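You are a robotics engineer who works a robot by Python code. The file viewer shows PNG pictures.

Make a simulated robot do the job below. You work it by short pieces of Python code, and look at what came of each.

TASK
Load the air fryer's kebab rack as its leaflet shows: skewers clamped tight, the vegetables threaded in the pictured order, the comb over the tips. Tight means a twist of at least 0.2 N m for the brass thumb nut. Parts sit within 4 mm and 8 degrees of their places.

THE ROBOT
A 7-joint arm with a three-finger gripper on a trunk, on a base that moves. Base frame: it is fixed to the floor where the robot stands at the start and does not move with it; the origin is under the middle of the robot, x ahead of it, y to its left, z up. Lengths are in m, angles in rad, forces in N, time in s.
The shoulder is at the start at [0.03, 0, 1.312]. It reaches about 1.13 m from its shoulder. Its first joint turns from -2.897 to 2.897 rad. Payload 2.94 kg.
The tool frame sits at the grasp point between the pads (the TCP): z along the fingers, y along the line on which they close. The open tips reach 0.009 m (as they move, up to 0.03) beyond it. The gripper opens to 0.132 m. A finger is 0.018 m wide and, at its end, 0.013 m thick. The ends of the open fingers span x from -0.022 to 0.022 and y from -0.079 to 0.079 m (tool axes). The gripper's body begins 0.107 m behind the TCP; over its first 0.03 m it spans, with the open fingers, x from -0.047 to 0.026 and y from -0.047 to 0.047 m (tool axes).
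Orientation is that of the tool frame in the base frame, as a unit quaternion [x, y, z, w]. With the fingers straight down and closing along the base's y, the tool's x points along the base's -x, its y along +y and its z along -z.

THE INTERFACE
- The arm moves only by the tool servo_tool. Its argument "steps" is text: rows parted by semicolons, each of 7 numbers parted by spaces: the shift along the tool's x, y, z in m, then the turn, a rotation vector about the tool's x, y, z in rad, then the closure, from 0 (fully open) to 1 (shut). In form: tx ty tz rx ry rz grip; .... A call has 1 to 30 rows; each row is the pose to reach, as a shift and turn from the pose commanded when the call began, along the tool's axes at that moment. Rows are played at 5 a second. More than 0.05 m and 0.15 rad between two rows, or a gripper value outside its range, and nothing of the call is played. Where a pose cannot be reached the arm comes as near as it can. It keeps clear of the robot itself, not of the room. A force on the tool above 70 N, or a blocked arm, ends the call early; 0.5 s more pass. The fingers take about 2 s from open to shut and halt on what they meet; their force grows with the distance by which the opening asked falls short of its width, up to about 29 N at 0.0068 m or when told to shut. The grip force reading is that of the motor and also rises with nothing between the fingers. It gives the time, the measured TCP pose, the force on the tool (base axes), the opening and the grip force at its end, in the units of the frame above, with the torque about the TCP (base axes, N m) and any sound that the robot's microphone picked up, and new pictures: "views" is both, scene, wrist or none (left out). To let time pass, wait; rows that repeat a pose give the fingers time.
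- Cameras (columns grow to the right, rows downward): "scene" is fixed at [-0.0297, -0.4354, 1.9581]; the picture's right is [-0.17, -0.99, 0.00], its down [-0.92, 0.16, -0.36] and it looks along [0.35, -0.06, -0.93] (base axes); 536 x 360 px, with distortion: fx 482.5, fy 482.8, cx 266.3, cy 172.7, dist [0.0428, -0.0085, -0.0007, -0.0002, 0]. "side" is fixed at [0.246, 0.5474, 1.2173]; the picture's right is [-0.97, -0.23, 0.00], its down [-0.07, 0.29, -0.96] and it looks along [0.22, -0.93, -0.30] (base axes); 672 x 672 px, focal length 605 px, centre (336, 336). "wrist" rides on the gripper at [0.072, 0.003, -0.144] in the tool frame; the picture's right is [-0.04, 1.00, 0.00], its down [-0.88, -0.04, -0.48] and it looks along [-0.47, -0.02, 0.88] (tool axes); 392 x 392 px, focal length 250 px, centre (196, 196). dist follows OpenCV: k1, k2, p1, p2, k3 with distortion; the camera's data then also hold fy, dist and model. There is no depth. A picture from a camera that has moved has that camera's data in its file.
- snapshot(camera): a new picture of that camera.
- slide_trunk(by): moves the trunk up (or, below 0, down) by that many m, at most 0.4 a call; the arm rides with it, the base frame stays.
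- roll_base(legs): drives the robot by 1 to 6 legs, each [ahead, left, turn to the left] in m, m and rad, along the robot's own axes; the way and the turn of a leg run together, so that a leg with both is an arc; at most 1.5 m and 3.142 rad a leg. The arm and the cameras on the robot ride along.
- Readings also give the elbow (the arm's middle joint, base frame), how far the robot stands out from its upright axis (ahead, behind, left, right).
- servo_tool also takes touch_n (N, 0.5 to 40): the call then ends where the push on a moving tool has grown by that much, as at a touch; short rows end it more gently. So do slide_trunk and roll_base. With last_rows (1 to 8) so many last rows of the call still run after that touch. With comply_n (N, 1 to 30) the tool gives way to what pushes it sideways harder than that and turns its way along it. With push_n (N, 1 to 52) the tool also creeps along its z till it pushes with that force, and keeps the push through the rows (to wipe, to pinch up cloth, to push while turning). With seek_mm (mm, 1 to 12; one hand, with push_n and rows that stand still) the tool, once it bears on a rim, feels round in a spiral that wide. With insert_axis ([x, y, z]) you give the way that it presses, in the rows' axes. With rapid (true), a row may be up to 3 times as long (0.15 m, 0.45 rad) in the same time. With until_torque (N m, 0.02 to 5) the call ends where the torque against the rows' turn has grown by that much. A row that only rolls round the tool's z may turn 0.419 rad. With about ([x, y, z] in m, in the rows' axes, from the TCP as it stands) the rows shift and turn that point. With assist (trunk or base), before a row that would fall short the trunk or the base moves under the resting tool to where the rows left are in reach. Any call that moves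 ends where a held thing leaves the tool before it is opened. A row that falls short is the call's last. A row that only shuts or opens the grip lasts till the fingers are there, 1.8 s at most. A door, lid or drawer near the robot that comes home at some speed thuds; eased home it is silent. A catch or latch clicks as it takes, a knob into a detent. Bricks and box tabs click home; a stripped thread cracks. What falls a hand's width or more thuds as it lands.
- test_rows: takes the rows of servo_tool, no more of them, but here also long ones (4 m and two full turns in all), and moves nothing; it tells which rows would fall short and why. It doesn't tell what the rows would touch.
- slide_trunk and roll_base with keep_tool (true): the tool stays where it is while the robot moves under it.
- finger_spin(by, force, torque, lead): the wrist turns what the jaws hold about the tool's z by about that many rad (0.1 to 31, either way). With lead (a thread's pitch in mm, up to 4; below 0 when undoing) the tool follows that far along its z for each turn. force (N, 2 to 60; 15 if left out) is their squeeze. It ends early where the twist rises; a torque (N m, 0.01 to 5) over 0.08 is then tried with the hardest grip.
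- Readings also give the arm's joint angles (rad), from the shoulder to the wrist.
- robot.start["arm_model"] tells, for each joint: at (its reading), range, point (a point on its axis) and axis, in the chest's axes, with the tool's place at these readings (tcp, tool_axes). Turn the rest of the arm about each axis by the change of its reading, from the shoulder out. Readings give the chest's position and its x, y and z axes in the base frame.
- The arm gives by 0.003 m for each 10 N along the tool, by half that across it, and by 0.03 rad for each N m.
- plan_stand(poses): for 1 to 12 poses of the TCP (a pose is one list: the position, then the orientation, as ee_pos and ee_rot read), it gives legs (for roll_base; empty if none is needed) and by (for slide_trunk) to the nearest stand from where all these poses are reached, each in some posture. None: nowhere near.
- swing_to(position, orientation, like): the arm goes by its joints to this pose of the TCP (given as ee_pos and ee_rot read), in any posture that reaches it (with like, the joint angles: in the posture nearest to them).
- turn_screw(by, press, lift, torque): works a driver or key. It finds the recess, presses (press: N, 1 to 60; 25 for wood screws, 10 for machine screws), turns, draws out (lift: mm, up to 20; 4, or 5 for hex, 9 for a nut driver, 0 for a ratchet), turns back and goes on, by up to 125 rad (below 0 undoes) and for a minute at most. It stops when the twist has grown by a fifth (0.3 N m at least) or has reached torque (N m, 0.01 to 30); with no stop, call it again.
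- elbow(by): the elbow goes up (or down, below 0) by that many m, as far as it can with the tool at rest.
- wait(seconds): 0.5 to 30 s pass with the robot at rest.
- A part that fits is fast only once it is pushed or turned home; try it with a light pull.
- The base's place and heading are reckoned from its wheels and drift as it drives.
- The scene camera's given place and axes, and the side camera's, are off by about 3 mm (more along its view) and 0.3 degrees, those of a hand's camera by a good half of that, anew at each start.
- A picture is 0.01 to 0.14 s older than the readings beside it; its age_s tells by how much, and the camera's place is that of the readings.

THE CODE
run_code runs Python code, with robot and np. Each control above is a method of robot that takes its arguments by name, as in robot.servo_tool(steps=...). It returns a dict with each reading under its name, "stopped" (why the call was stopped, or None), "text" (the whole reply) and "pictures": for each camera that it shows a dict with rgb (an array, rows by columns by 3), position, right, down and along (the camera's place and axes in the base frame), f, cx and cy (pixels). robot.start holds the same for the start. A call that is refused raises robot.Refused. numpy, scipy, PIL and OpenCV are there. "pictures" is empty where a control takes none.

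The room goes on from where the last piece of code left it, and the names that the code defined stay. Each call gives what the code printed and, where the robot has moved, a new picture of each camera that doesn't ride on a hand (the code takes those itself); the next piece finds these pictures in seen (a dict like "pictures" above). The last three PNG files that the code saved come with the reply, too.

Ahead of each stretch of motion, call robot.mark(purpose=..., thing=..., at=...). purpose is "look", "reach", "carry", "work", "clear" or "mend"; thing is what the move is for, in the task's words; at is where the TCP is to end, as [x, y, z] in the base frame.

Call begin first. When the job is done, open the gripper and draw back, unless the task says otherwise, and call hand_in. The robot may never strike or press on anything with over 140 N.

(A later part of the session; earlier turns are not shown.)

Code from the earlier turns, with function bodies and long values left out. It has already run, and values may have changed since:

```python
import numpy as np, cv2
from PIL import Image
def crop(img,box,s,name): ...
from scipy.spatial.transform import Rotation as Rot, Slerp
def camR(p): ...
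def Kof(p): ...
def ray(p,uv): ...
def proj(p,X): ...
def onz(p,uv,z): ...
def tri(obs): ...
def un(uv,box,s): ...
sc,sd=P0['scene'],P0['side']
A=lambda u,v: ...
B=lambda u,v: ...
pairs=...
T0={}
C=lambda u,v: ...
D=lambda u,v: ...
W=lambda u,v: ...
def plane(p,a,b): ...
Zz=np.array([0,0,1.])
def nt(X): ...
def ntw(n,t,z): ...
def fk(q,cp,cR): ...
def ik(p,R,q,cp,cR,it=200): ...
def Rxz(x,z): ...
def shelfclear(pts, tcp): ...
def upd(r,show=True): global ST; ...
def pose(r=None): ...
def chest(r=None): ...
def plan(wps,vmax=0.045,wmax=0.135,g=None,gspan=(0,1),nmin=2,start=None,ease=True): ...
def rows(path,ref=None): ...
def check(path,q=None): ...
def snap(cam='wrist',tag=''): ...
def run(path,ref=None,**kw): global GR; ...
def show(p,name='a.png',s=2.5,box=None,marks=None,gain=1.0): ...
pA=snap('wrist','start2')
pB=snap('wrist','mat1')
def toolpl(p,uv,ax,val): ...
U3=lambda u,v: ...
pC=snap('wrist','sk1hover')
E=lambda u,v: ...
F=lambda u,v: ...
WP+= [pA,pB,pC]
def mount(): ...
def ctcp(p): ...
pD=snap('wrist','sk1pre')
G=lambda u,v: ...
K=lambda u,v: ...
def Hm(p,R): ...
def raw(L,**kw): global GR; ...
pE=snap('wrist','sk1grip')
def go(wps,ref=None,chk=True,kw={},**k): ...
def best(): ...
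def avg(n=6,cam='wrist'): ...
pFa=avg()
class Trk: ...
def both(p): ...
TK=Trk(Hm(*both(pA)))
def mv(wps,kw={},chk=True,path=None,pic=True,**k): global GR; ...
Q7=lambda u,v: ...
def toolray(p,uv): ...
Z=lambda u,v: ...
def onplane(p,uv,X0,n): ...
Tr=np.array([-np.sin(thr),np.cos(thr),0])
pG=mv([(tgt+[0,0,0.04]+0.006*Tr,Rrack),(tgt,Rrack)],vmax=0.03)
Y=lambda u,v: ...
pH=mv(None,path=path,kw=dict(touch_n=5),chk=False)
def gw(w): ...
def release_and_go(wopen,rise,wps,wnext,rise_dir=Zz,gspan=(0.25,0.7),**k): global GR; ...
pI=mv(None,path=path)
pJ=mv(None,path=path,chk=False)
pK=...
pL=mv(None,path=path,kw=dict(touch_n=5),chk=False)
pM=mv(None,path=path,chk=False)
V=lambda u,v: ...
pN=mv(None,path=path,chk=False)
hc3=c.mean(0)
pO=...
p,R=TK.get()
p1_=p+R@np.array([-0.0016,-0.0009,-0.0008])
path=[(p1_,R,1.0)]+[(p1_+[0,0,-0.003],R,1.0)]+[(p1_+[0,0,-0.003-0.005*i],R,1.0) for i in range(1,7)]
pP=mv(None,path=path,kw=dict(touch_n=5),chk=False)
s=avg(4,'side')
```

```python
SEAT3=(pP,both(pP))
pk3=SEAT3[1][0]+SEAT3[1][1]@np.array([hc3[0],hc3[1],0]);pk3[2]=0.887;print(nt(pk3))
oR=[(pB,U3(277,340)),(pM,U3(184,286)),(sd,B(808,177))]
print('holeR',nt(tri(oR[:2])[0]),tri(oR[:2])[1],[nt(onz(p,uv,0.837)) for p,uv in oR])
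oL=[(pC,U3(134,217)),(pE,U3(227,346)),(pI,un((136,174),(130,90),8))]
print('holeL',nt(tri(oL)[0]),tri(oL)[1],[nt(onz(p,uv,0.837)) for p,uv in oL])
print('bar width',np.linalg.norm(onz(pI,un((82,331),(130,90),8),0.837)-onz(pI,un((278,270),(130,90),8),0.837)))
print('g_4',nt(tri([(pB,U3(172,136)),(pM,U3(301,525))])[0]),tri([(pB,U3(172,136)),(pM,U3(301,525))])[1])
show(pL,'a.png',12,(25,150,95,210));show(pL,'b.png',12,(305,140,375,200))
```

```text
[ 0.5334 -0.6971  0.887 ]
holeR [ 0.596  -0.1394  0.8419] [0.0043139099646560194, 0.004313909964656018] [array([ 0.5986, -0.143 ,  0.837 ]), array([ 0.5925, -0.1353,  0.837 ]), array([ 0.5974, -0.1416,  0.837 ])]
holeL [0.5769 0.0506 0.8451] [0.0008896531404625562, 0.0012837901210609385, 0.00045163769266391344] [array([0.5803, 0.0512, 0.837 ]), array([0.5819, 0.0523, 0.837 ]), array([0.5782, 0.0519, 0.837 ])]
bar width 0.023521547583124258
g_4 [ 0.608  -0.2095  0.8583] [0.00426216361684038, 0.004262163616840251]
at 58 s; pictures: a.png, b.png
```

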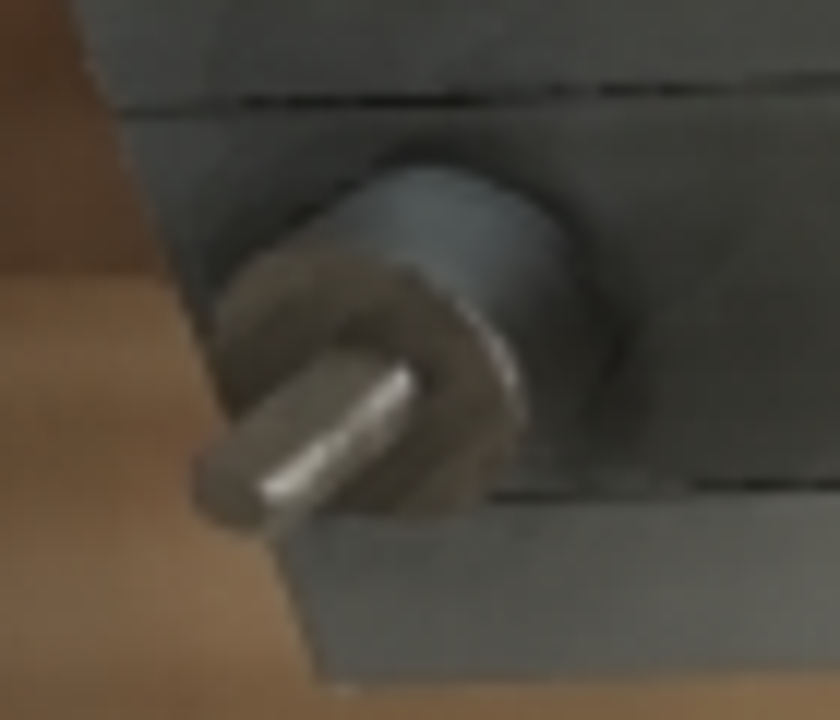

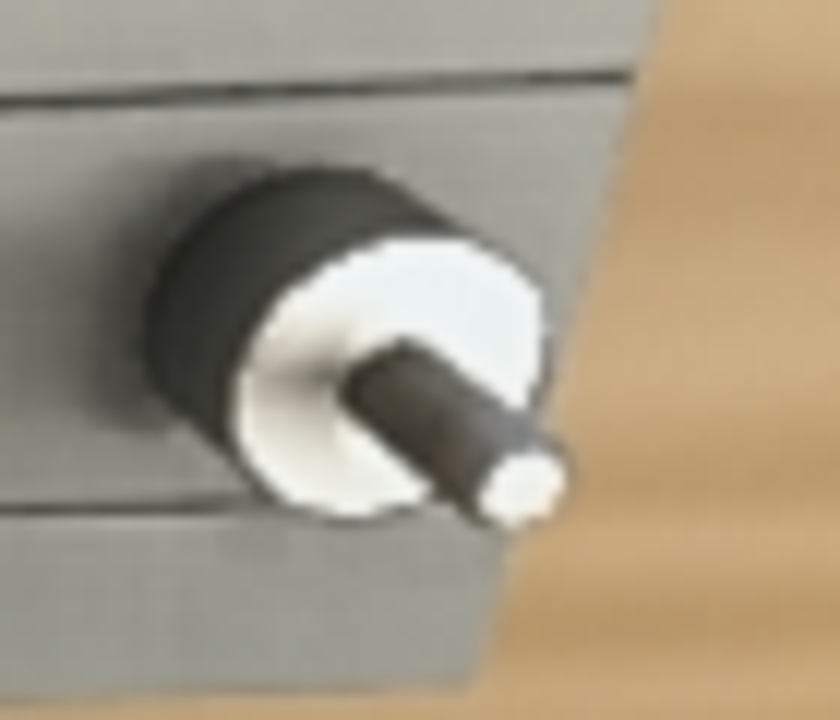

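```python
from scipy.optimize import least_squares
from scipy import ndimage as ndi
def hole(p,uv,r,it=6):
    img=p['rgb'].astype(np.float32);uv=np.array(uv,float)
    g=np.linspace(-r,r,int(8*r)+1);du,dv=np.meshgrid(g,g);rr=np.hypot(du,dv)
    for i in range(it):
        I=np.stack([ndi.map_coordinates(img[...,c],[uv[1]+dv,uv[0]+du],order=1,mode='nearest') for c in range(3)],-1)
        ring=(rr>0.8*r)&(rr<=r)
        bg=np.median(I[ring],0);d=np.linalg.norm(I-bg,axis=-1);d[rr>0.85*r]=0
        hi=np.percentile(d[rr<0.5*r],70);w=np.clip((d-0.25*hi)/(0.5*hi+1e-6),0,1)
        if w.sum()<1:return uv,0
        uv=uv+np.array([(w*du).sum(),(w*dv).sum()])/w.sum()
    return uv,hi/(np.linalg.norm(I[ring]-bg,axis=-1).mean()+2)
PT={k:v+ntw(0.003,-0.001,0) for k,v in T0.items() if k[0] in 'ogyn' or k=='barhole_R'}
PT['barhole_L']=ntw(0.579,0.051,0.837)
wr0=WP[0];wr0['cam']='wrist'
IM={'wr0':wr0,'A':pA,'B':pB,'C':pC,'D':pD,'E':pE,'I':pI,'J':pJ,'M':pM,'N':pN,'F':pFa,'G':pG,'H':pH,'K':pK,'L':pL,'O':pO,'P':pP}
OBS=[];tiles=[]
for ik_,p in IM.items():
    for k,X in PT.items():
        c=camR(p)@(X-p['position'])
        if c[2]<0.05:continue
        uv=proj(p,X)[0]
        if not(6<uv[0]<386 and 6<uv[1]<318):continue
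        r=max(3.2,0.0085*p['f']/c[2])
        # coarse: darkest blob near
        gi=ndi.gaussian_filter(p['rgb'].astype(float).sum(2),r*0.25)-ndi.gaussian_filter(p['rgb'].astype(float).sum(2),r*0.6)
        R_=int(r*0.9);x0,y0=int(round(uv[0])),int(round(uv[1]));sub=gi[max(0,y0-R_):y0+R_+1,max(0,x0-R_):x0+R_+1]
        j=np.unravel_index(sub.argmin(),sub.shape);uv1=(max(0,x0-R_)+j[1],max(0,y0-R_)+j[0])
        uv2,q=hole(p,uv1,r)
        t=cv2.warpAffine(p['rgb'],np.float32([[30/r,0,60-uv2[0]*30/r],[0,30/r,60-uv2[1]*30/r]]),(120,120),flags=cv2.INTER_CUBIC)
        cv2.drawMarker(t,(60,60),(255,0,255),cv2.MARKER_CROSS,7,1);cv2.putText(t,'%d %s %s'%(len(OBS),ik_,k),(2,12),0,0.4,(255,255,255),1);tiles.append(t)
        OBS.append((ik_,k,uv2,q))
def sheet(tiles,name,nc=11):
    tiles=list(tiles)
    while len(tiles)%nc:tiles.append(np.zeros_like(tiles[0]))
    Image.fromarray(np.vstack([np.hstack(tiles[i:i+nc]) for i in range(0,len(tiles),nc)])).save(name)
sheet(tiles,'a.png');print(len(OBS))
```

```text
66
at 58 s; pictures: a.png
```

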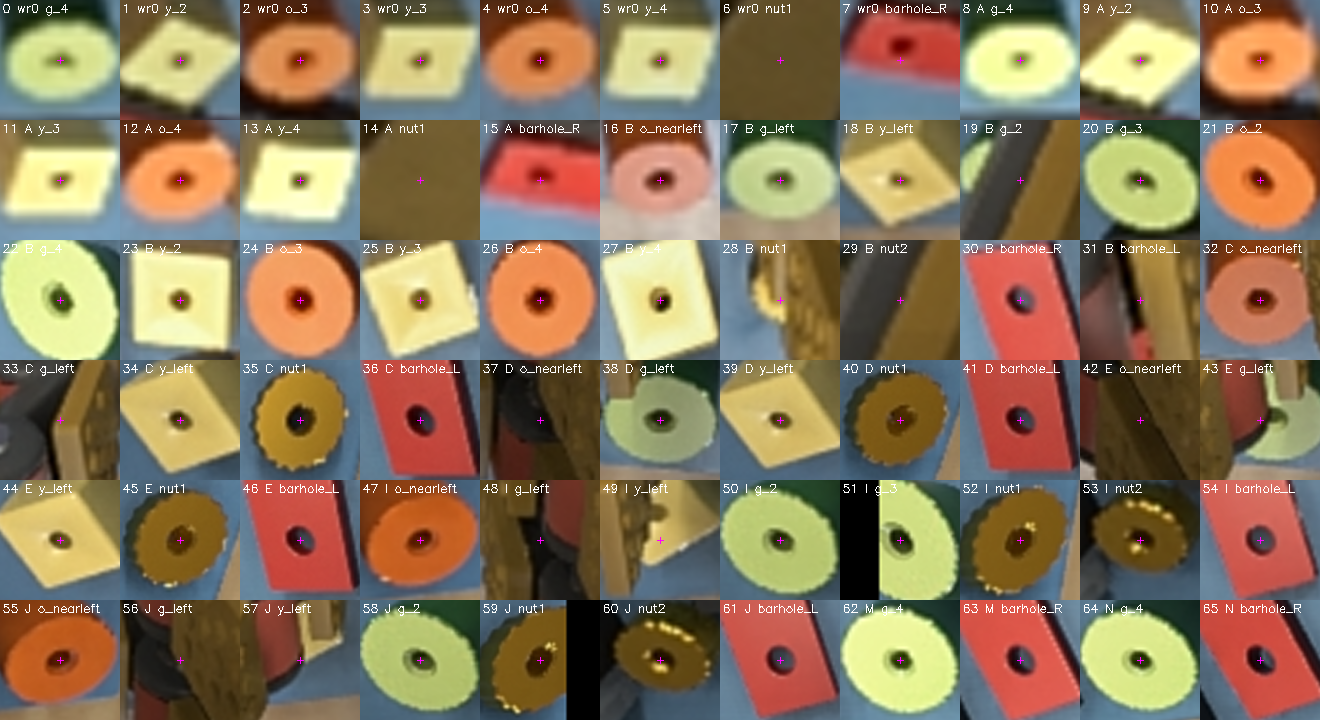

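```python
bad={6,7,14,15,19,28,29,31,33,37,42,43,48,49,51,53,56,57,59,60}
OB=[(a,b,np.array(c),0.3) for i,(a,b,c,q) in enumerate(OBS) if i not in bad]
IM['sc']=dict(sc,cam='scene');IM['sd']=dict(sd,cam='side')
for k,(a,b) in pairs.items():
    if k in PT:
        OB.append(('sc',k,np.array(A(*a)),0.35));OB.append(('sd',k,np.array(B(*b)),0.5))
OB.append(('sc','barhole_L',np.array(A(459,431)),0.35))
man=[('L','FL',U3(1081,403)),('L','BL',U3(1031,591)),('L','FR',U3(94,444)),('L','BR',U3(158,621)),('L','sL',un((522,487),(305,140),12)),('L','sR',un((232,492),(25,150),12)),
('G','FL',U3(777,388)),('G','BL',U3(768,545)),('G','BR',U3(30,578)),('P','FR',U3(348,435)),('P','BR',U3(386,611)),('P','sR',U3(415,563)),('O','sR',Y(152,635)),('O','BR',Y(50,792)),
('F','FL',Q7(1167,137)),('F','sL',Q7(1048,338)),('wr0','FL',W(697,793)),('wr0','BL',W(678,897)),('wr0','sL',W(608,890)),
('sc','FL',C(182,262)),('sc','BL',C(208,112)),('sc','FR',C(990,380)),('sc','BR',C(995,242)),('sd','FL',D(282,380)),('sd','BL',D(105,352)),('sd','FR',D(585,213)),('sd','sL',D(232,254)),('sd','sR',D(503,106))]
OB+=[(a,b,np.array(c),0.5) for a,b,c in man]
PT.update(FL=ntw(0.507,-0.52,0.887),BL=ntw(0.555,-0.52,0.887),FR=ntw(0.51,-0.75,0.887),BR=ntw(0.558,-0.75,0.887),sL=ntw(0.531,-0.54,0.917),sR=ntw(0.535,-0.73,0.917))
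def BA(OB,PT,IM,extra=None,verbose=True):
    pk=sorted({o[1] for o in OB});ik_=sorted({o[0] for o in OB})
    base={}
    for k in ik_:
        p=IM[k]
        base[k]=(both0(p) if p['cam']=='wrist' else (np.array(p['position']),Rot.from_matrix(camR(p).T).as_matrix()))
    def unpack(x):
        return x[:6],x[6:9],{k:x[9+6*i:15+6*i] for i,k in enumerate(ik_)},{k:x[9+6*len(ik_)+3*i:12+6*len(ik_)+3*i] for i,k in enumerate(pk)}
    def cam(k,mo,od,d):
        p,R=base[k];R=Rot.from_rotvec(d[:3]).as_matrix()@R;p=p+d[3:]
        if IM[k]['cam']=='wrist':
            p=p+R@(mm0+mo[3:]);R=R@Rot.from_rotvec(mo[:3]).as_matrix()@MM0
        if k in('wr0','sc','sd'):
            Ro=Rot.from_rotvec([0,0,od[2]]).as_matrix();p=Ro@p+[od[0],od[1],0];R=Ro@R
        return p,R
    nrm={i:cv2.undistortPoints(np.array(o[2],float).reshape(1,1,2),Kof(IM[o[0]]),np.array(IM[o[0]].get('dist',np.zeros(5)),float)).ravel() for i,o in enumerate(OB)}
    def res(x):
        mo,od,ds,ps=unpack(x);cs={k:cam(k,mo,od,ds[k]) for k in ik_};r=[]
        for i,(a,b,uv,sg) in enumerate(OB):
            p,R=cs[a];c=R.T@(ps[b]-p);r+=list((c[:2]/c[2]-nrm[i])*IM[a]['f']/sg)
        r+=list(mo/np.array([0.004]*3+[0.003]*3))+list(od/0.005)
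        for k in ik_:
            r+=list(ds[k]/(np.array([0.002]*3+[0.0007]*3) if IM[k]['cam']=='wrist' else np.array([0.005]*3+[0.005]*3)))
        if extra:r+=list(extra(ps,mo))
        return np.array(r)
    x0=np.r_[np.zeros(9+6*len(ik_)),np.concatenate([PT[k] for k in pk])]
    so=least_squares(res,x0,x_scale=0.001,loss='soft_l1',f_scale=2.0)
    mo,od,ds,ps=unpack(so.x);r=res(so.x)
    cov=np.linalg.inv(so.jac.T@so.jac);sg=np.sqrt(np.diag(cov))
    if verbose:
        print('mount mrad/mm',(mo*1000).round(1),'+-',(sg[:6]*1000).round(1),'odo',(od*1000).round(1),'rms',np.sqrt(np.mean(r[:2*len(OB)]**2)).round(2))
        for k in ik_:print(k,(ds[k]*1000).round(1))
        for i,o in enumerate(OB):
            if np.hypot(*r[2*i:2*i+2])>3:print('  outlier',o[0],o[1],r[2*i:2*i+2].round(1))
    return mo,ps,{k:cam(k,mo,od,ds[k]) for k in ik_}
MM0,mm0=mount()
def both0(p):
    R=Rot.from_matrix(camR(p).T).as_matrix()@MM0.T;a=p['position']-R@mm0;b,Rb=p['pose'];return (a+b)/2,Rot.from_matrix([R,Rb]).mean().as_matrix()
print(mm0,MM0.T)
mo,PS,CS=BA(OB,PT,IM)
for k in PS:print(k,nt(PS[k]))
```

```text
[ 0.0724  0.003  -0.1429] [[-0.0427  0.9991  0.0002]
 [-0.8792 -0.0375 -0.475 ]
 [-0.4745 -0.0204  0.88  ]]
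mount mrad/mm [ 1.3 -0.9 -2.8 -3.5  1.8  2. ] +- [2.1 1.8 1.4 0.5 0.7 2.6] odo [ 0.3  2.2 -1.3] rms 0.45
A [ 0.1 -0.8 -0.3  0.2 -0.   0.2]
B [-0.9 -0.6 -0.6  0.3 -0.2 -0. ]
C [-0.2 -0.1  0.2  0.2 -0.3 -0.1]
D [-0.4  0.5  0.4 -0.8 -0.1 -0.2]
E [ 0.1  0.4  1.  -0.5  0.7 -0.1]
F [-0.2 -0.2  0.1  0.2 -0.2  0.1]
G [ 0.1  0.  -0.7 -0.2 -0.3 -0. ]
I [ 0.3 -0.6 -0.5  0.2  0.2  0.1]
J [-0.   0.  -0.5  0.5 -0.3 -0.1]
L [-0.1  0.5  1.2 -0.4  0.4 -0.3]
M [ 0.3  0.3 -0.  -0.1  0.2  0.3]
N [-0.3 -0.2 -0.2  0.2 -0.1 -0.1]
O [ 0.3 -0.1  0.1 -0.2  0.5 -0.2]
P [-0.4 -0.1  0.2  0.4 -0.4  0.4]
sc [ 1.6 -2.3 -3.2 -0.5 -2.9  5.3]
sd [ 2.1  0.5  0.4  0.6 -5.9  1. ]
wr0 [ 0.5 -0.1  0.4  0.   0.2  0. ]
  outlier sc FR [-0.1  3.9]
BL [ 0.5586 -0.5178  0.8879]
BR [ 0.5655 -0.7495  0.8868]
FL [ 0.51   -0.5194  0.8881]
FR [ 0.5175 -0.7518  0.8849]
barhole_L [0.5769 0.0548 0.8405]
barhole_R [ 0.5956 -0.1399  0.8394]
g_2 [0.6529 0.0944 0.8569]
g_3 [ 0.6612 -0.0021  0.8578]
g_4 [ 0.6085 -0.2098  0.8565]
g_left [0.5066 0.1668 0.8576]
nut1 [0.4085 0.0353 0.8469]
nut2 [0.7048 0.1668 0.8464]
o_2 [ 0.635  -0.0673  0.8581]
o_3 [ 0.5247 -0.1507  0.8576]
o_4 [ 0.4586 -0.149   0.8573]
o_nearleft [0.424  0.1722 0.8574]
sL [ 0.5325 -0.5354  0.9142]
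sR [ 0.5365 -0.7313  0.9166]
y_2 [ 0.5331 -0.1018  0.8562]
y_3 [ 0.4652 -0.1013  0.8562]
y_4 [ 0.4853 -0.2135  0.8561]
y_left [0.585  0.1593 0.8565]
at 58 s; pictures: none, as the robot has not moved
```

```python
mo,PS,CS=BA(OB,PT,IM,extra=lambda ps,mo:[(mo[5]-0.003)/0.0008],verbose=False);print(mo)
def setmount(mo):
    global MC,mC
    MC=Rot.from_rotvec(mo[:3]).as_matrix()@MM0;mC=mm0+mo[3:]
setmount(mo)
both=both0
def fix(p,ps=None):
    q=dict(p);tp,R=ps or both0(p);Rc=R@MC
    q.update(position=tp+R@mC,right=Rc[:,0],down=Rc[:,1],along=Rc[:,2],tcp=(tp,R));return q
def intool(p):return fix(p,(np.zeros(3),np.eye(3)))
def toolray(p,uv):return ray(intool(p),uv)
def fixcam(p,k):
    q=dict(p);c,R=CS[k];q.update(position=c,right=R[:,0],down=R[:,1],along=R[:,2]);return q
for k in PS:print(k,nt(PS[k]))
bc=(PS['barhole_L']+PS['barhole_R'])/2;db=PS['barhole_R']-PS['barhole_L'];db[2]=0;db/=np.linalg.norm(db);Rbar=Rxz(db,-Zz)
path=release_and_go(0.0205,0.055,[(ntw(0.54,-0.60,0.99),None),(ntw(0.58,-0.13,0.95),Rbar),(np.r_[bc[:2],0.90],Rbar)],0.038)
robot.mark(purpose='reach',thing='red clamp bar',at=[float(bc[0]),float(bc[1]),0.861])
pQ=mv(None,path=path)
show(fix(pQ),'a.png',3,marks=[PS['barhole_L'],PS['barhole_R'],PS['o_2'],PS['y_2'],bc])
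s=avg(4,'side');show(s,'b.png',6,(200,340,360,470))
```

```text
[ 0.0013 -0.0009 -0.0028 -0.0035  0.0018  0.0029]
BL [ 0.5586 -0.5178  0.887 ]
BR [ 0.5656 -0.7495  0.8858]
FL [ 0.51   -0.5194  0.8871]
FR [ 0.5175 -0.7518  0.8839]
barhole_L [0.5769 0.0548 0.8396]
barhole_R [ 0.5956 -0.1399  0.8385]
g_2 [0.6529 0.0944 0.856 ]
g_3 [ 0.6612 -0.0021  0.8568]
g_4 [ 0.6085 -0.2098  0.8555]
g_left [0.5066 0.1668 0.8567]
nut1 [0.4085 0.0353 0.846 ]
nut2 [0.7048 0.1669 0.8454]
o_2 [ 0.635  -0.0673  0.8571]
o_3 [ 0.5247 -0.1507  0.8567]
o_4 [ 0.4586 -0.149   0.8564]
o_nearleft [0.424  0.1722 0.8565]
sL [ 0.5325 -0.5354  0.9133]
sR [ 0.5365 -0.7313  0.9156]
y_2 [ 0.5331 -0.1018  0.8553]
y_3 [ 0.4652 -0.1013  0.8553]
y_4 [ 0.4853 -0.2135  0.8551]
y_left [0.585  0.1593 0.8555]
rows 19 shelf 0.135 ikerr 0.0 qend [ 0.15  0.19  0.49  1.53 -0.    0.93 -1.44] maxdq [0.08 0.09 0.03 0.09 0.   0.06 0.08]
t 63.6 stop None ntz [ 0.5864 -0.0437  0.9002] F [0.2, -0.8, -0.2] T [-0.01, 0.03, -0.03] w 0.0381 gf 0.1 
  q [0.147, 0.18, 0.492, 1.539, -0.002, 0.923, -1.445] elbow [ 0.2351 -0.1258  1.3865] chest z 1.0151 {}
  resid mm [ 0.2 -0.7 -0.2] mrad [-1.8 -1.7  3.1] to target [ 0.2 -0.7 -0.2]
at 64 s; pictures: scene, side, a.png, b.png
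```

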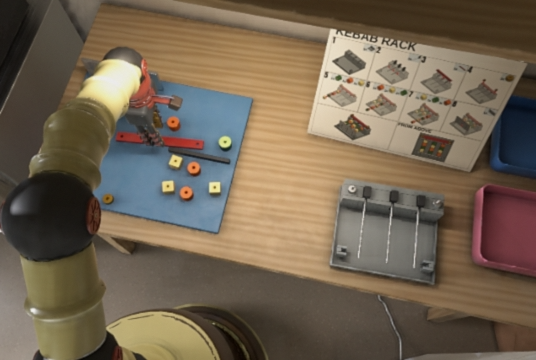

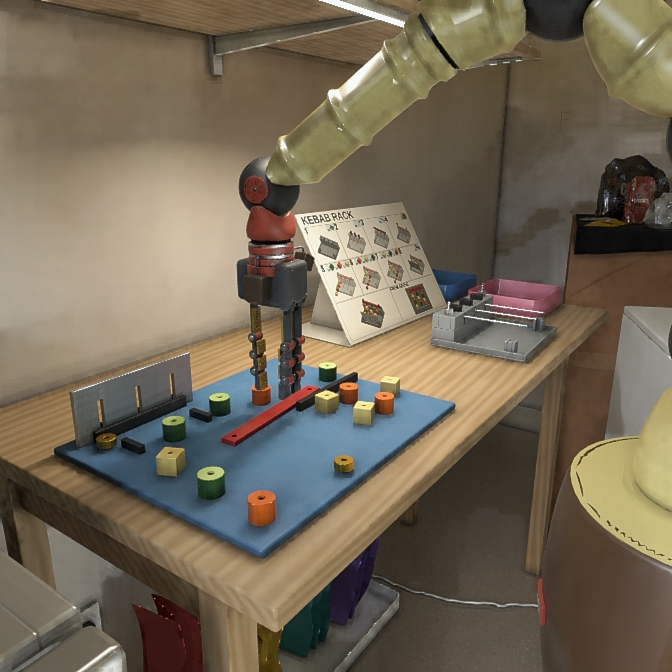

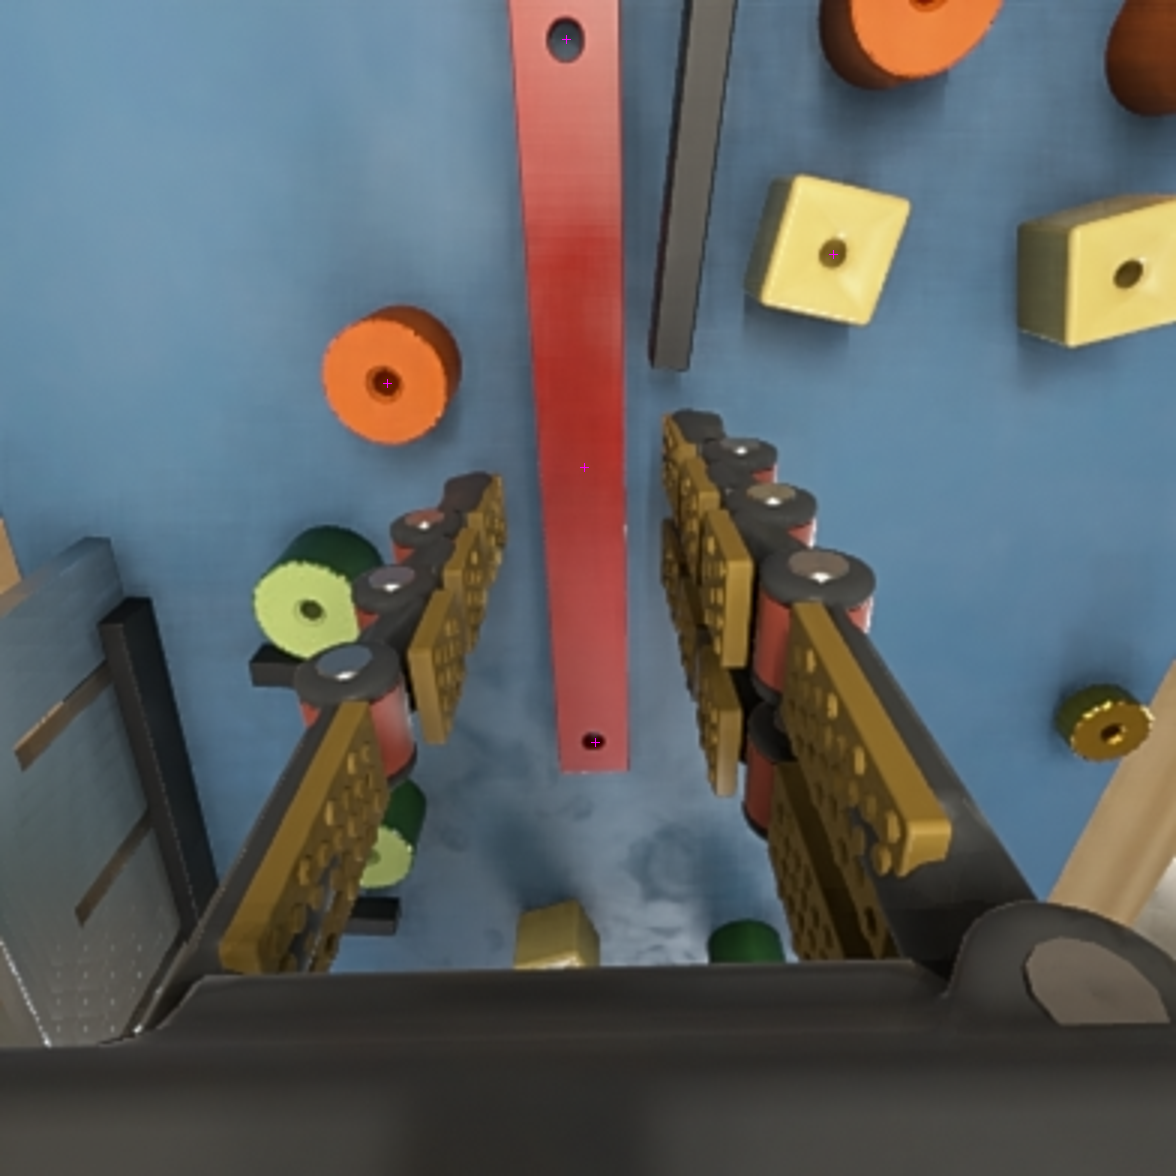

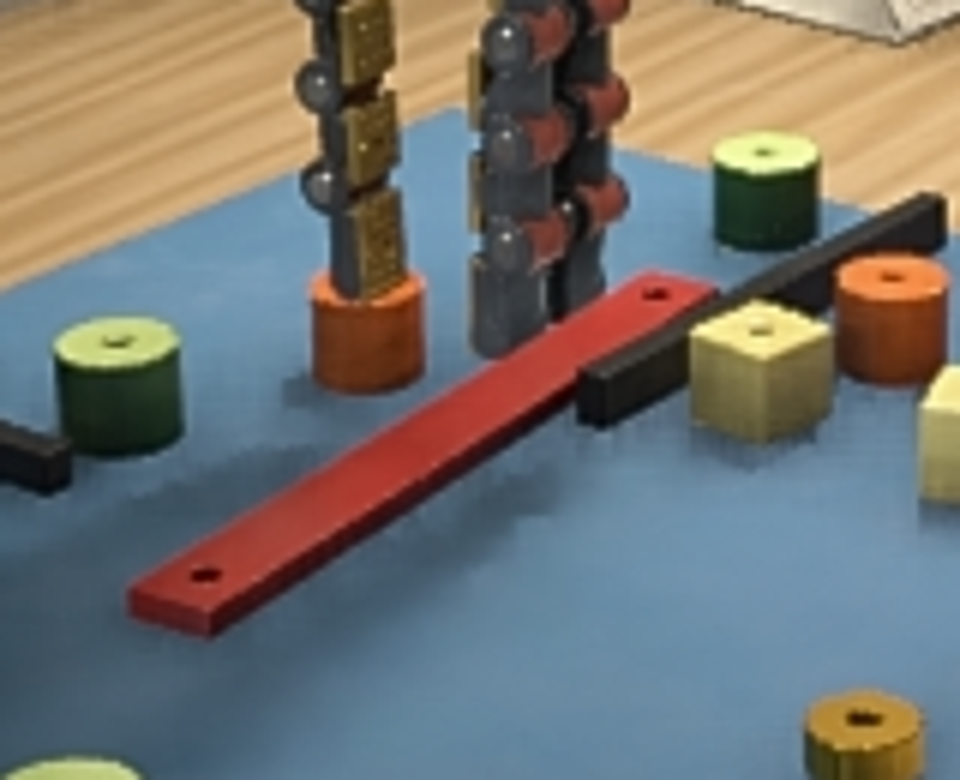

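```python
p,R=TK.get()
pg=np.r_[(bc+0.008*db)[:2],0.870]
path=plan([(pg,Rbar)],start=(p,R),vmax=0.012,g=gw(0.033))
path+=[(pg-[0,0,0.002*i],Rbar,gw(0.033)) for i in range(1,8)]
pR=mv(None,path=path,kw=dict(touch_n=2.5),chk=False)
s=avg(4,'side');show(s,'b.png',8,(220,370,340,460))
```

```text
t 65.5 stop stopped in row 5: the force on the tool changed by as much as was asked; the commanded pose now lies on the row's line, as far along as the tool got ntz [ 0.588  -0.0483  0.8781] F [0.3, -0.4, 0.8] T [0.01, -0.02, -0.02] w 0.0332 gf 0.1 
  q [0.161, 0.202, 0.51, 1.541, 0.009, 0.888, -1.463] elbow [ 0.2468 -0.1259  1.378 ] chest z 1.0151 {}
   ["stopped in row 5: the force on the tool changed by as much as was asked; the commanded pose now lies on the row's line, as far along as the tool got"]
  resid mm [0. 0. 0.] mrad [5.8 4.8 1.6] to target [ 0.4  1.6 21.8]
at 65 s; pictures: scene, side, b.png
```

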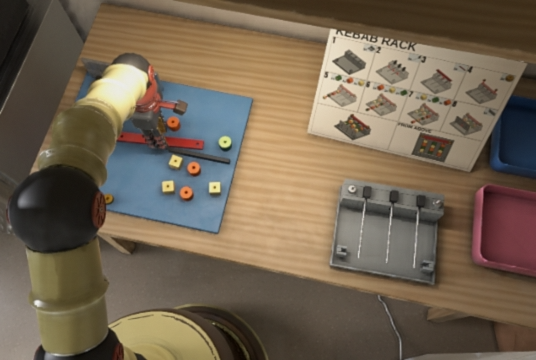

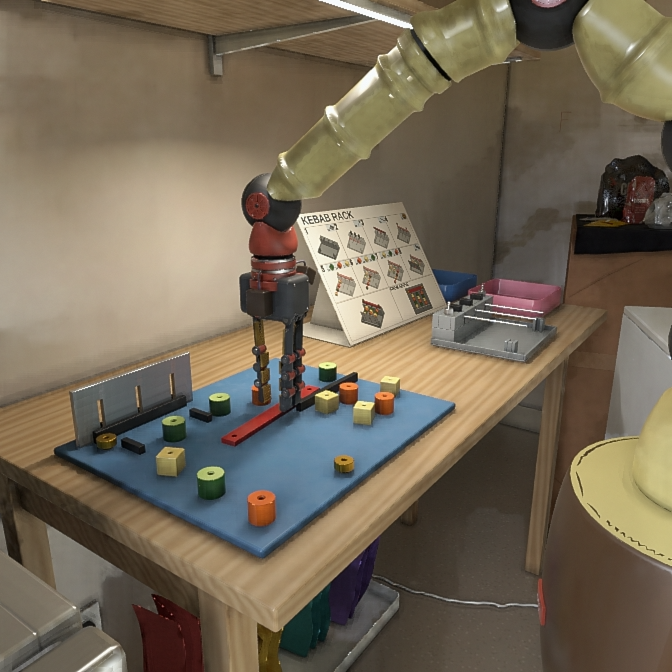

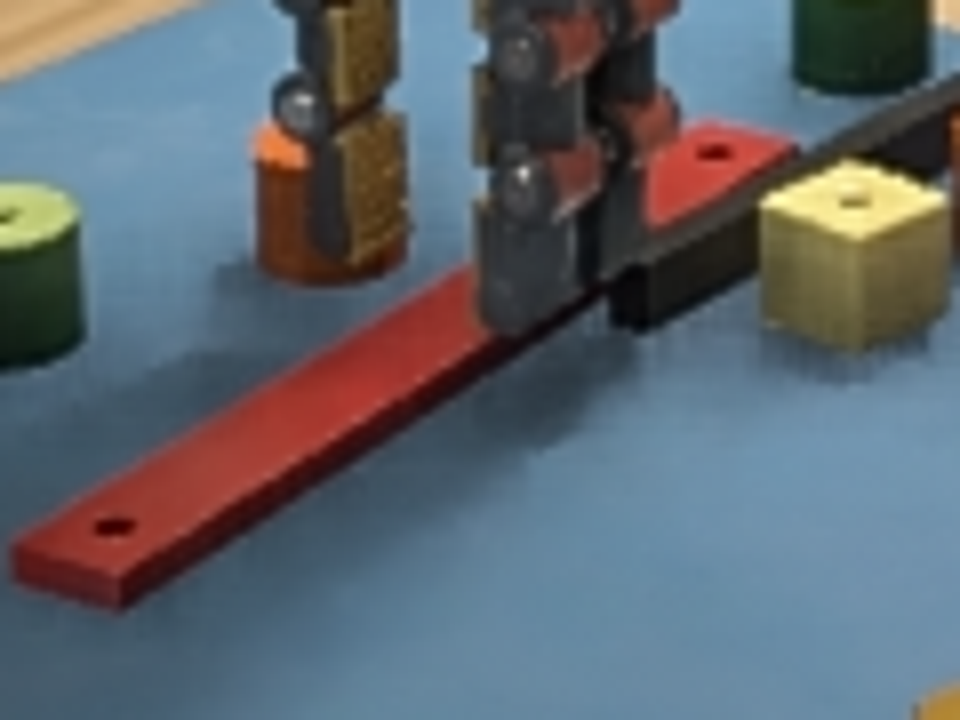

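```python
show(fix(pR),'a.png',8,(140,80,280,200),gain=1.5)
show(fix(pQ),'c.png',8,(140,80,280,200),gain=1.5)
for uv in [(655,371),(689,371)]:
    for z in (0.843,0.848):print(z,nt(onz(fix(pQ),U3(*uv),z)), Rbar.T@(onz(fix(pQ),U3(*uv),z)-bc))
```

```text
0.843 [ 0.5693 -0.071   0.843 ] [ 0.0267  0.0195 -0.004 ]
0.848 [ 0.5698 -0.072   0.848 ] [ 0.0278  0.0192 -0.009 ]
0.843 [ 0.5606 -0.0715  0.843 ] [ 0.0264  0.0283 -0.004 ]
0.848 [ 0.5613 -0.0725  0.848 ] [ 0.0275  0.0277 -0.009 ]
at 65 s; pictures: a.png, c.png
```

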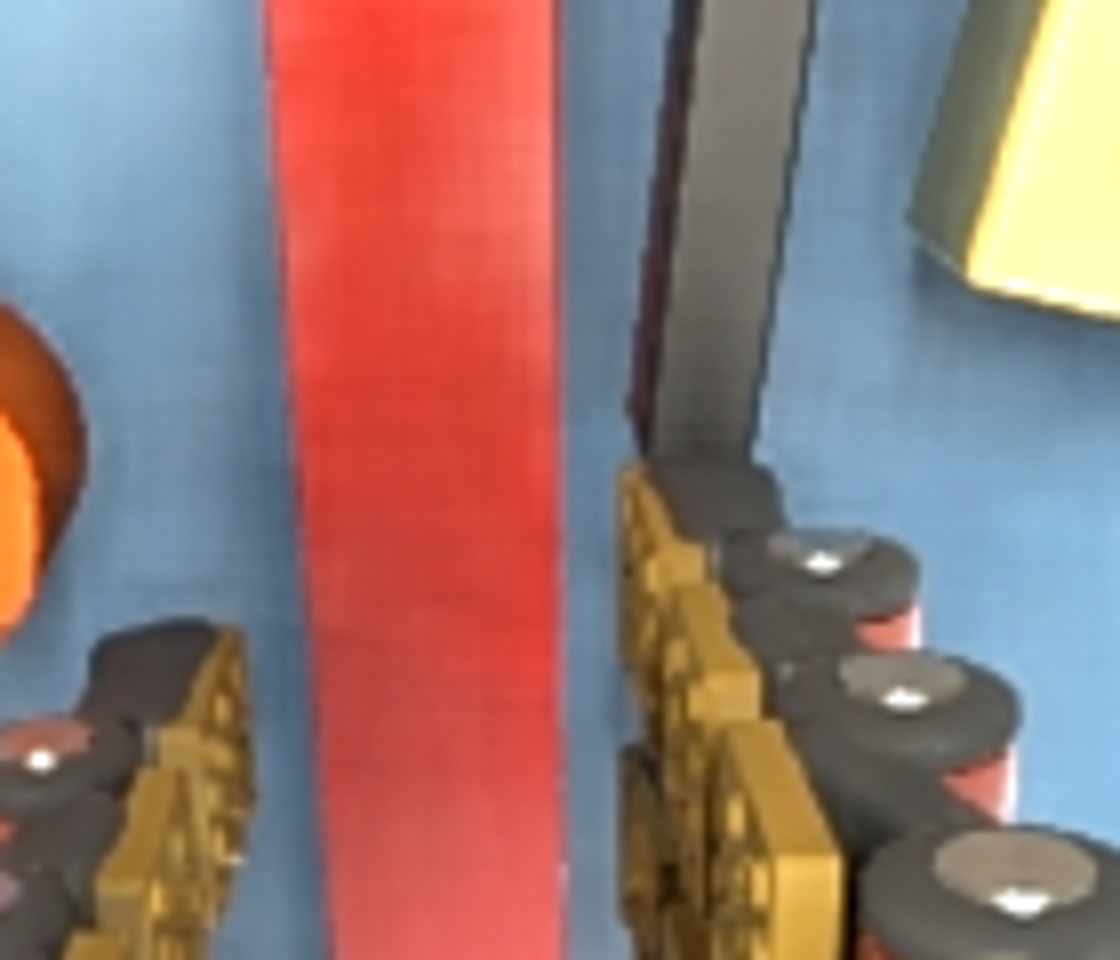

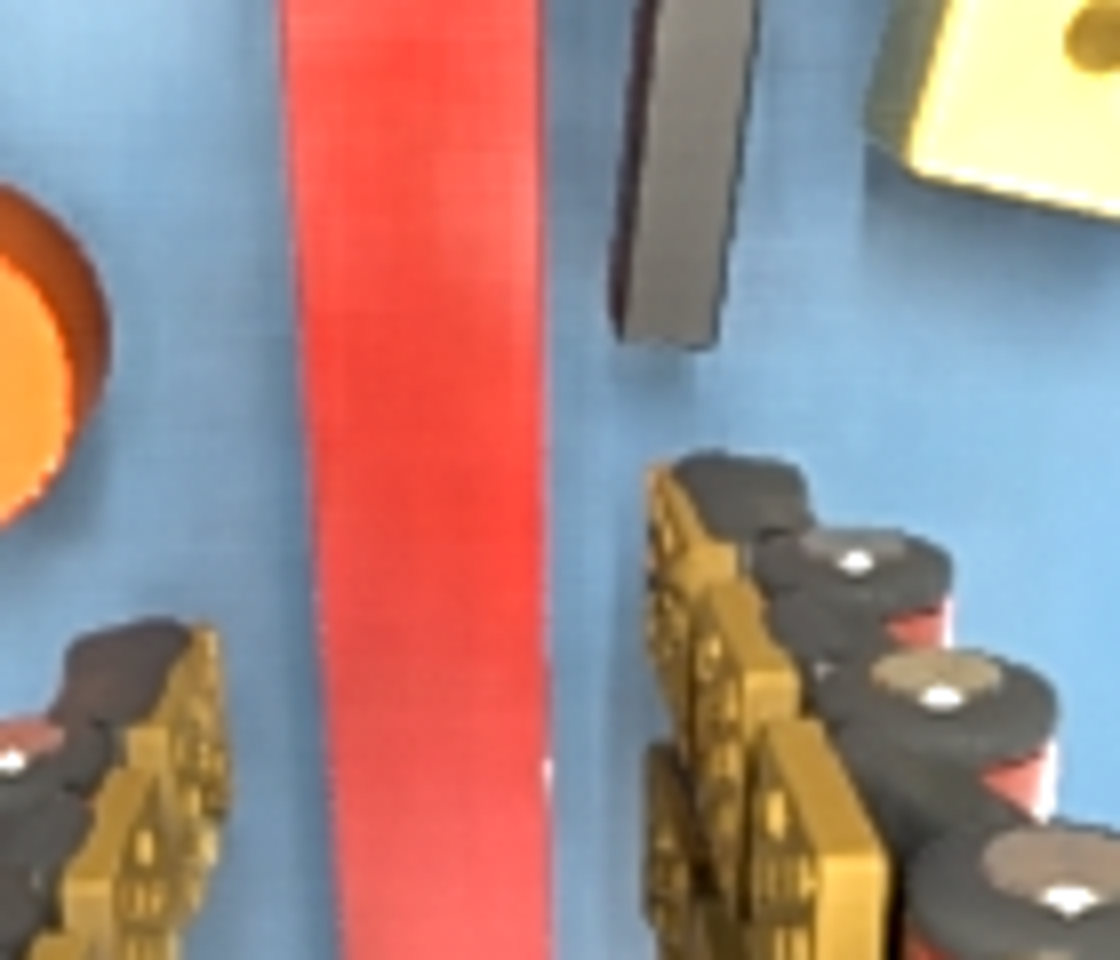

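```python
p,R=TK.get()
pg=np.r_[(bc+0.0005*db)[:2],0.870]
path=[(np.r_[(p-0.004*db)[:2],p[2]+0.001],Rbar,gw(0.033)),(np.r_[pg[:2],p[2]],Rbar,gw(0.033)),(pg+[0,0,0.004],Rbar,gw(0.033))]
path+=[(pg-[0,0,0.002*i],Rbar,gw(0.033)) for i in range(0,8)]
pR=mv(None,path=path,kw=dict(touch_n=2.5),chk=False)
s=avg(4,'side');show(s,'b.png',8,(220,370,340,460))
```

```text
t 68.0 stop stopped in row 10: the force on the tool changed by as much as was asked; the commanded pose now lies on the row's line, as far along as the tool got ntz [ 0.5865 -0.0433  0.862 ] F [-0.4, -0.5, 2.7] T [0.04, 0.07, 0.0] w 0.0332 gf 0.0 
  q [0.147, 0.211, 0.525, 1.546, -0.003, 0.85, -1.443] elbow [ 0.2495 -0.1177  1.3693] chest z 1.0151 {}
   ["stopped in row 10: the force on the tool changed by as much as was asked; the commanded pose now lies on the row's line, as far along as the tool got"]
  resid mm [0. 0. 0.] mrad [-2.5 -3.3  1.9] to target [-0.3 -0.3  5.4]
at 68 s; pictures: scene, side, b.png
```

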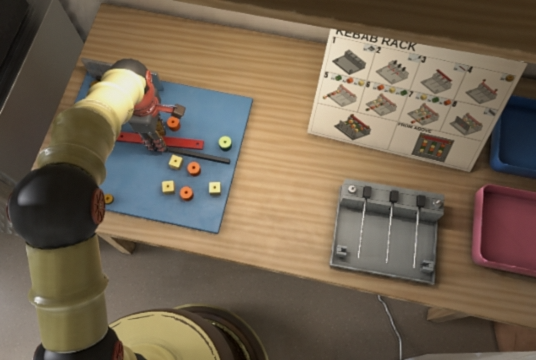

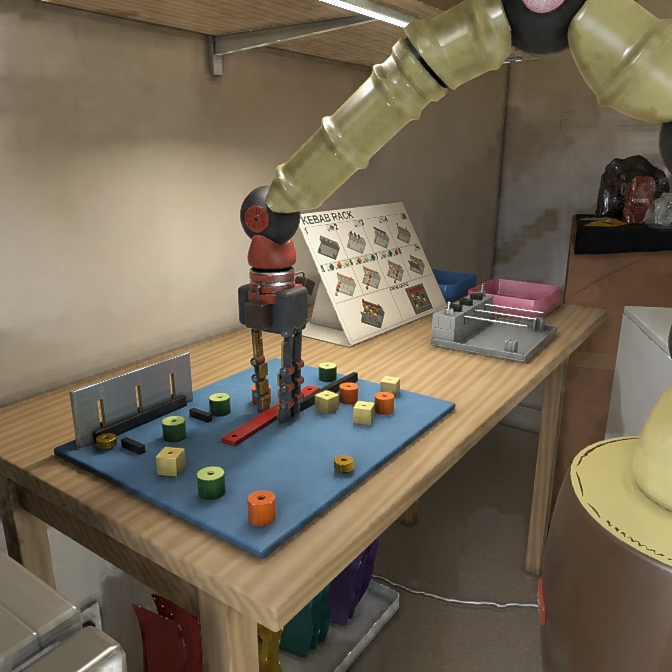

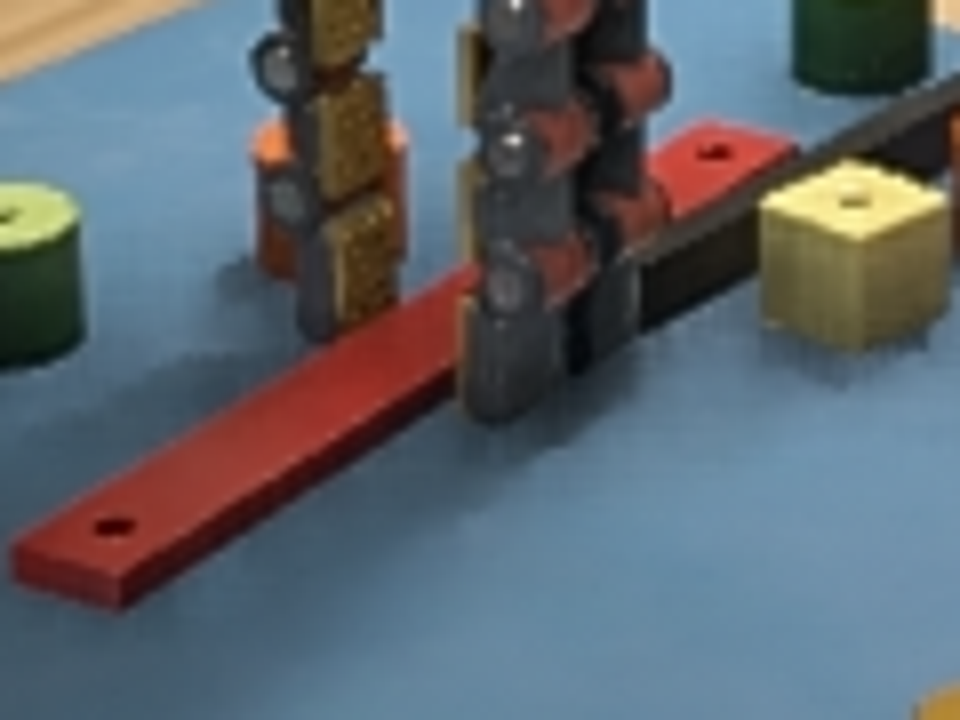

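```python
TK.C[2,3]-=0.0006
p,R=TK.get();pg=p+[0,0,0.0016]
pS=mv(None,path=[(pg,R,gw(0.031)),(pg,R,1.0)],chk=False)
show(pS,'a.png',3)
s=avg(4,'side');show(s,'b.png',8,(210,370,330,460))
```

```text
t 69.1 stop None ntz [ 0.586  -0.045   0.8638] F [-0.1, 0.3, 0.1] T [0.06, 0.0, 0.0] w 0.0241 gf 28.9 
  q [0.147, 0.209, 0.524, 1.546, -0.003, 0.853, -1.443] elbow [ 0.2503 -0.1222  1.3747] chest z 1.0151 {}
  resid mm [-0.3 -0.6  1.1] mrad [-1.2 -0.4  0.7] to target [-0.3 -0.6  1.1]
at 69 s; pictures: scene, side, a.png, b.png
```

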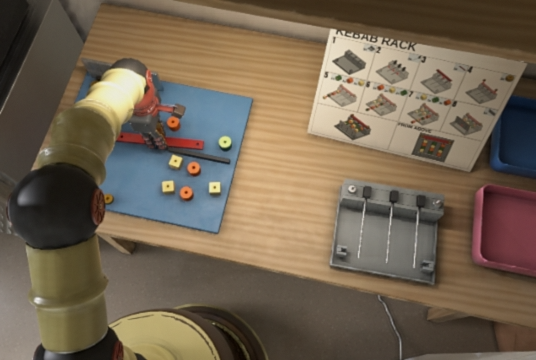

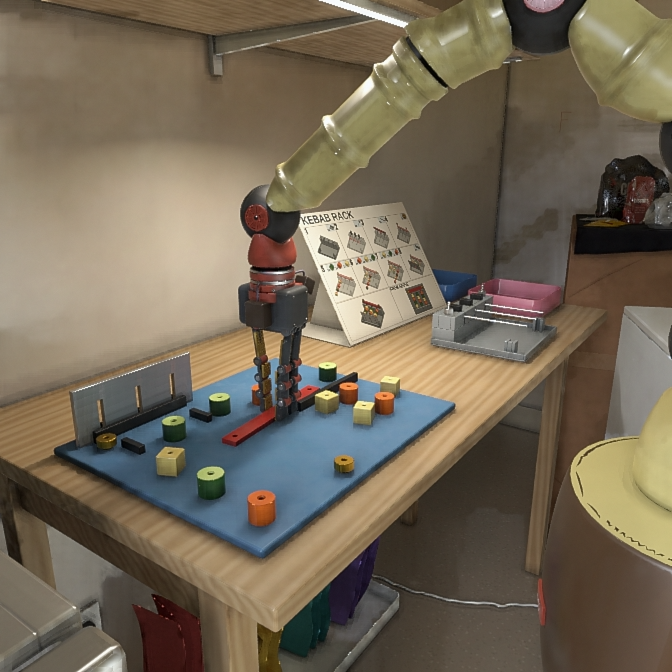

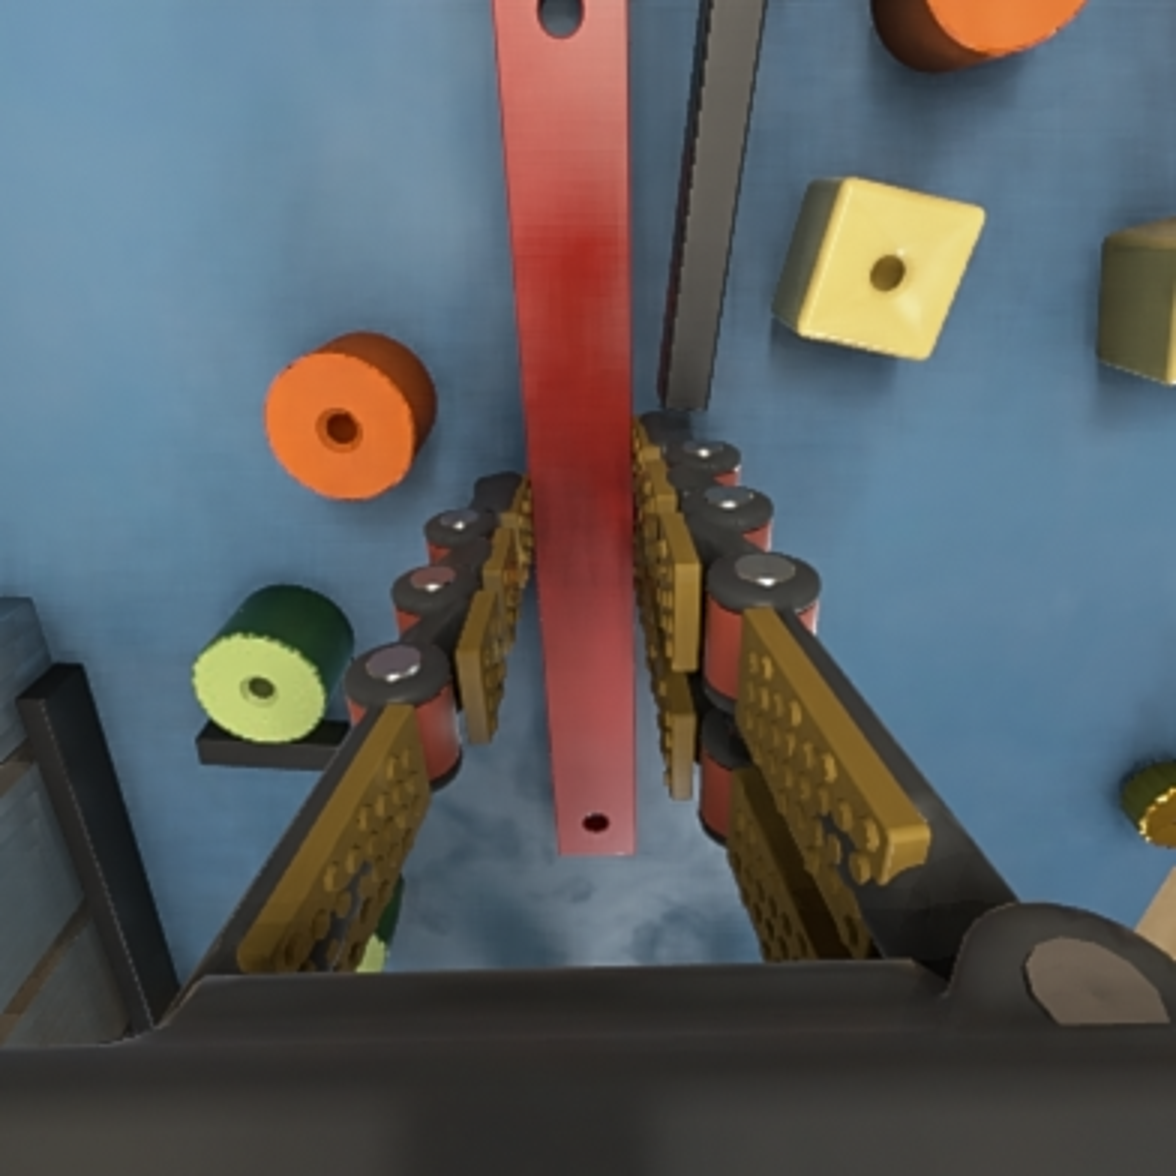

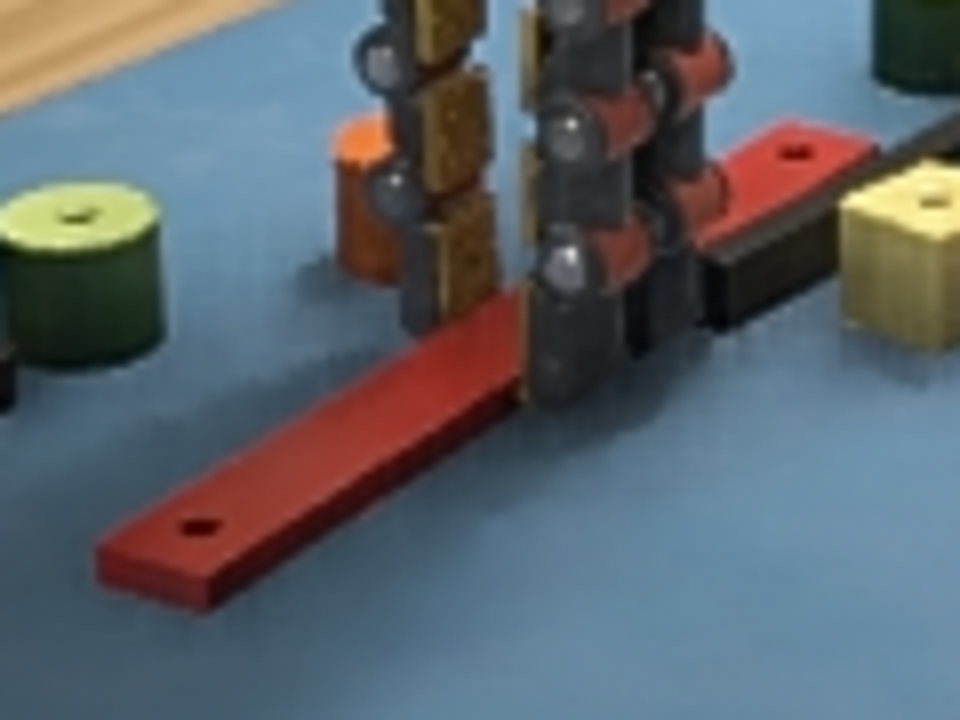

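```python
uvF,_=hole(pS,U3(596,823),7)
hF=toolpl(pS,uvF,2,0.0255);hN=toolpl(pS,U3(561,12),2,0.0255);print(hF,hN,np.linalg.norm(hF-hN))
cL=fixcam(pL,'L')
for nm,uv,z in [('collarL',un((390,376),(305,140),12),0.899),('collarR',un((370,381),(25,150),12),0.899),('sL',un((522,487),(305,140),12),0.9145),('sR',un((232,492),(25,150),12),0.9145)]:
    print(nm,nt(onz(cL,uv,z)),nt(onz(fix(pL),uv,z)))
sL=ntw(0.5324,-0.5357,0.9145);sR=ntw(0.5368,-0.7317,0.9145)
def barpose(hN,hF,sL,sR,gap):
    dw=sR-sL;dw[2]=0;dt=hN-hF
    R=Rxz(dw,-Zz)@Rot.from_rotvec([0,0,-np.arctan2(dt[1],dt[0])]).as_matrix()
    return (sL+sR)/2+[0,0,gap+0.006]-R@((hN+hF)/2),R
tgt,Rb2=barpose(hN,hF,sL,sR,0.004);print(nt(tgt))
p,R=TK.get()
robot.mark(purpose='carry',thing='red clamp bar',at=(tgt-[0,0,0.02]).tolist())
pT=mv([(p+[0,0,0.06],R),(ntw(0.575,-0.14,0.975),None),(ntw(0.54,-0.56,0.985),Rb2),(tgt+[0,0,0.012]+0.004*Tr,Rb2),(tgt,Rb2)])
show(fix(pT),'a.png',3,marks=[sL,sR,PS['FL'],PS['BL'],PS['FR'],PS['BR']])
s=avg(4,'side');show(s,'b.png',12,(420,260,520,340))
```

```text
[-0.101  -0.0002  0.0255] [0.0959 0.0006 0.0255] 0.19685795125742617
collarL [ 0.5321 -0.5354  0.899 ] [ 0.5329 -0.5354  0.899 ]
collarR [ 0.5374 -0.7323  0.899 ] [ 0.538  -0.7327  0.899 ]
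sL [ 0.532  -0.5361  0.9145] [ 0.5328 -0.5361  0.9145]
sR [ 0.5368 -0.7319  0.9145] [ 0.5374 -0.7324  0.9145]
[ 0.5349 -0.6362  0.95  ]
rows 17 shelf 0.132 ikerr 0.0 qend [ 1.12  0.48  0.33  1.16  0.01  1.17 -2.35] maxdq [0.08 0.07 0.04 0.07 0.   0.08 0.08]
t 73.7 stop None ntz [ 0.5334 -0.6348  0.9482] F [0.4, -0.2, -0.9] T [0.01, 0.05, 0.0] w 0.0241 gf 28.8 
  q [1.115, 0.452, 0.337, 1.183, 0.002, 1.164, -2.344] elbow [ 0.2369 -0.3672  1.3423] chest z 1.0144 {}
  resid mm [-1.6  0.4 -1.2] mrad [ 1.8 -0.9  0.9] to target [-1.6  0.4 -1.2]
at 74 s; pictures: scene, side, a.png, b.png
```

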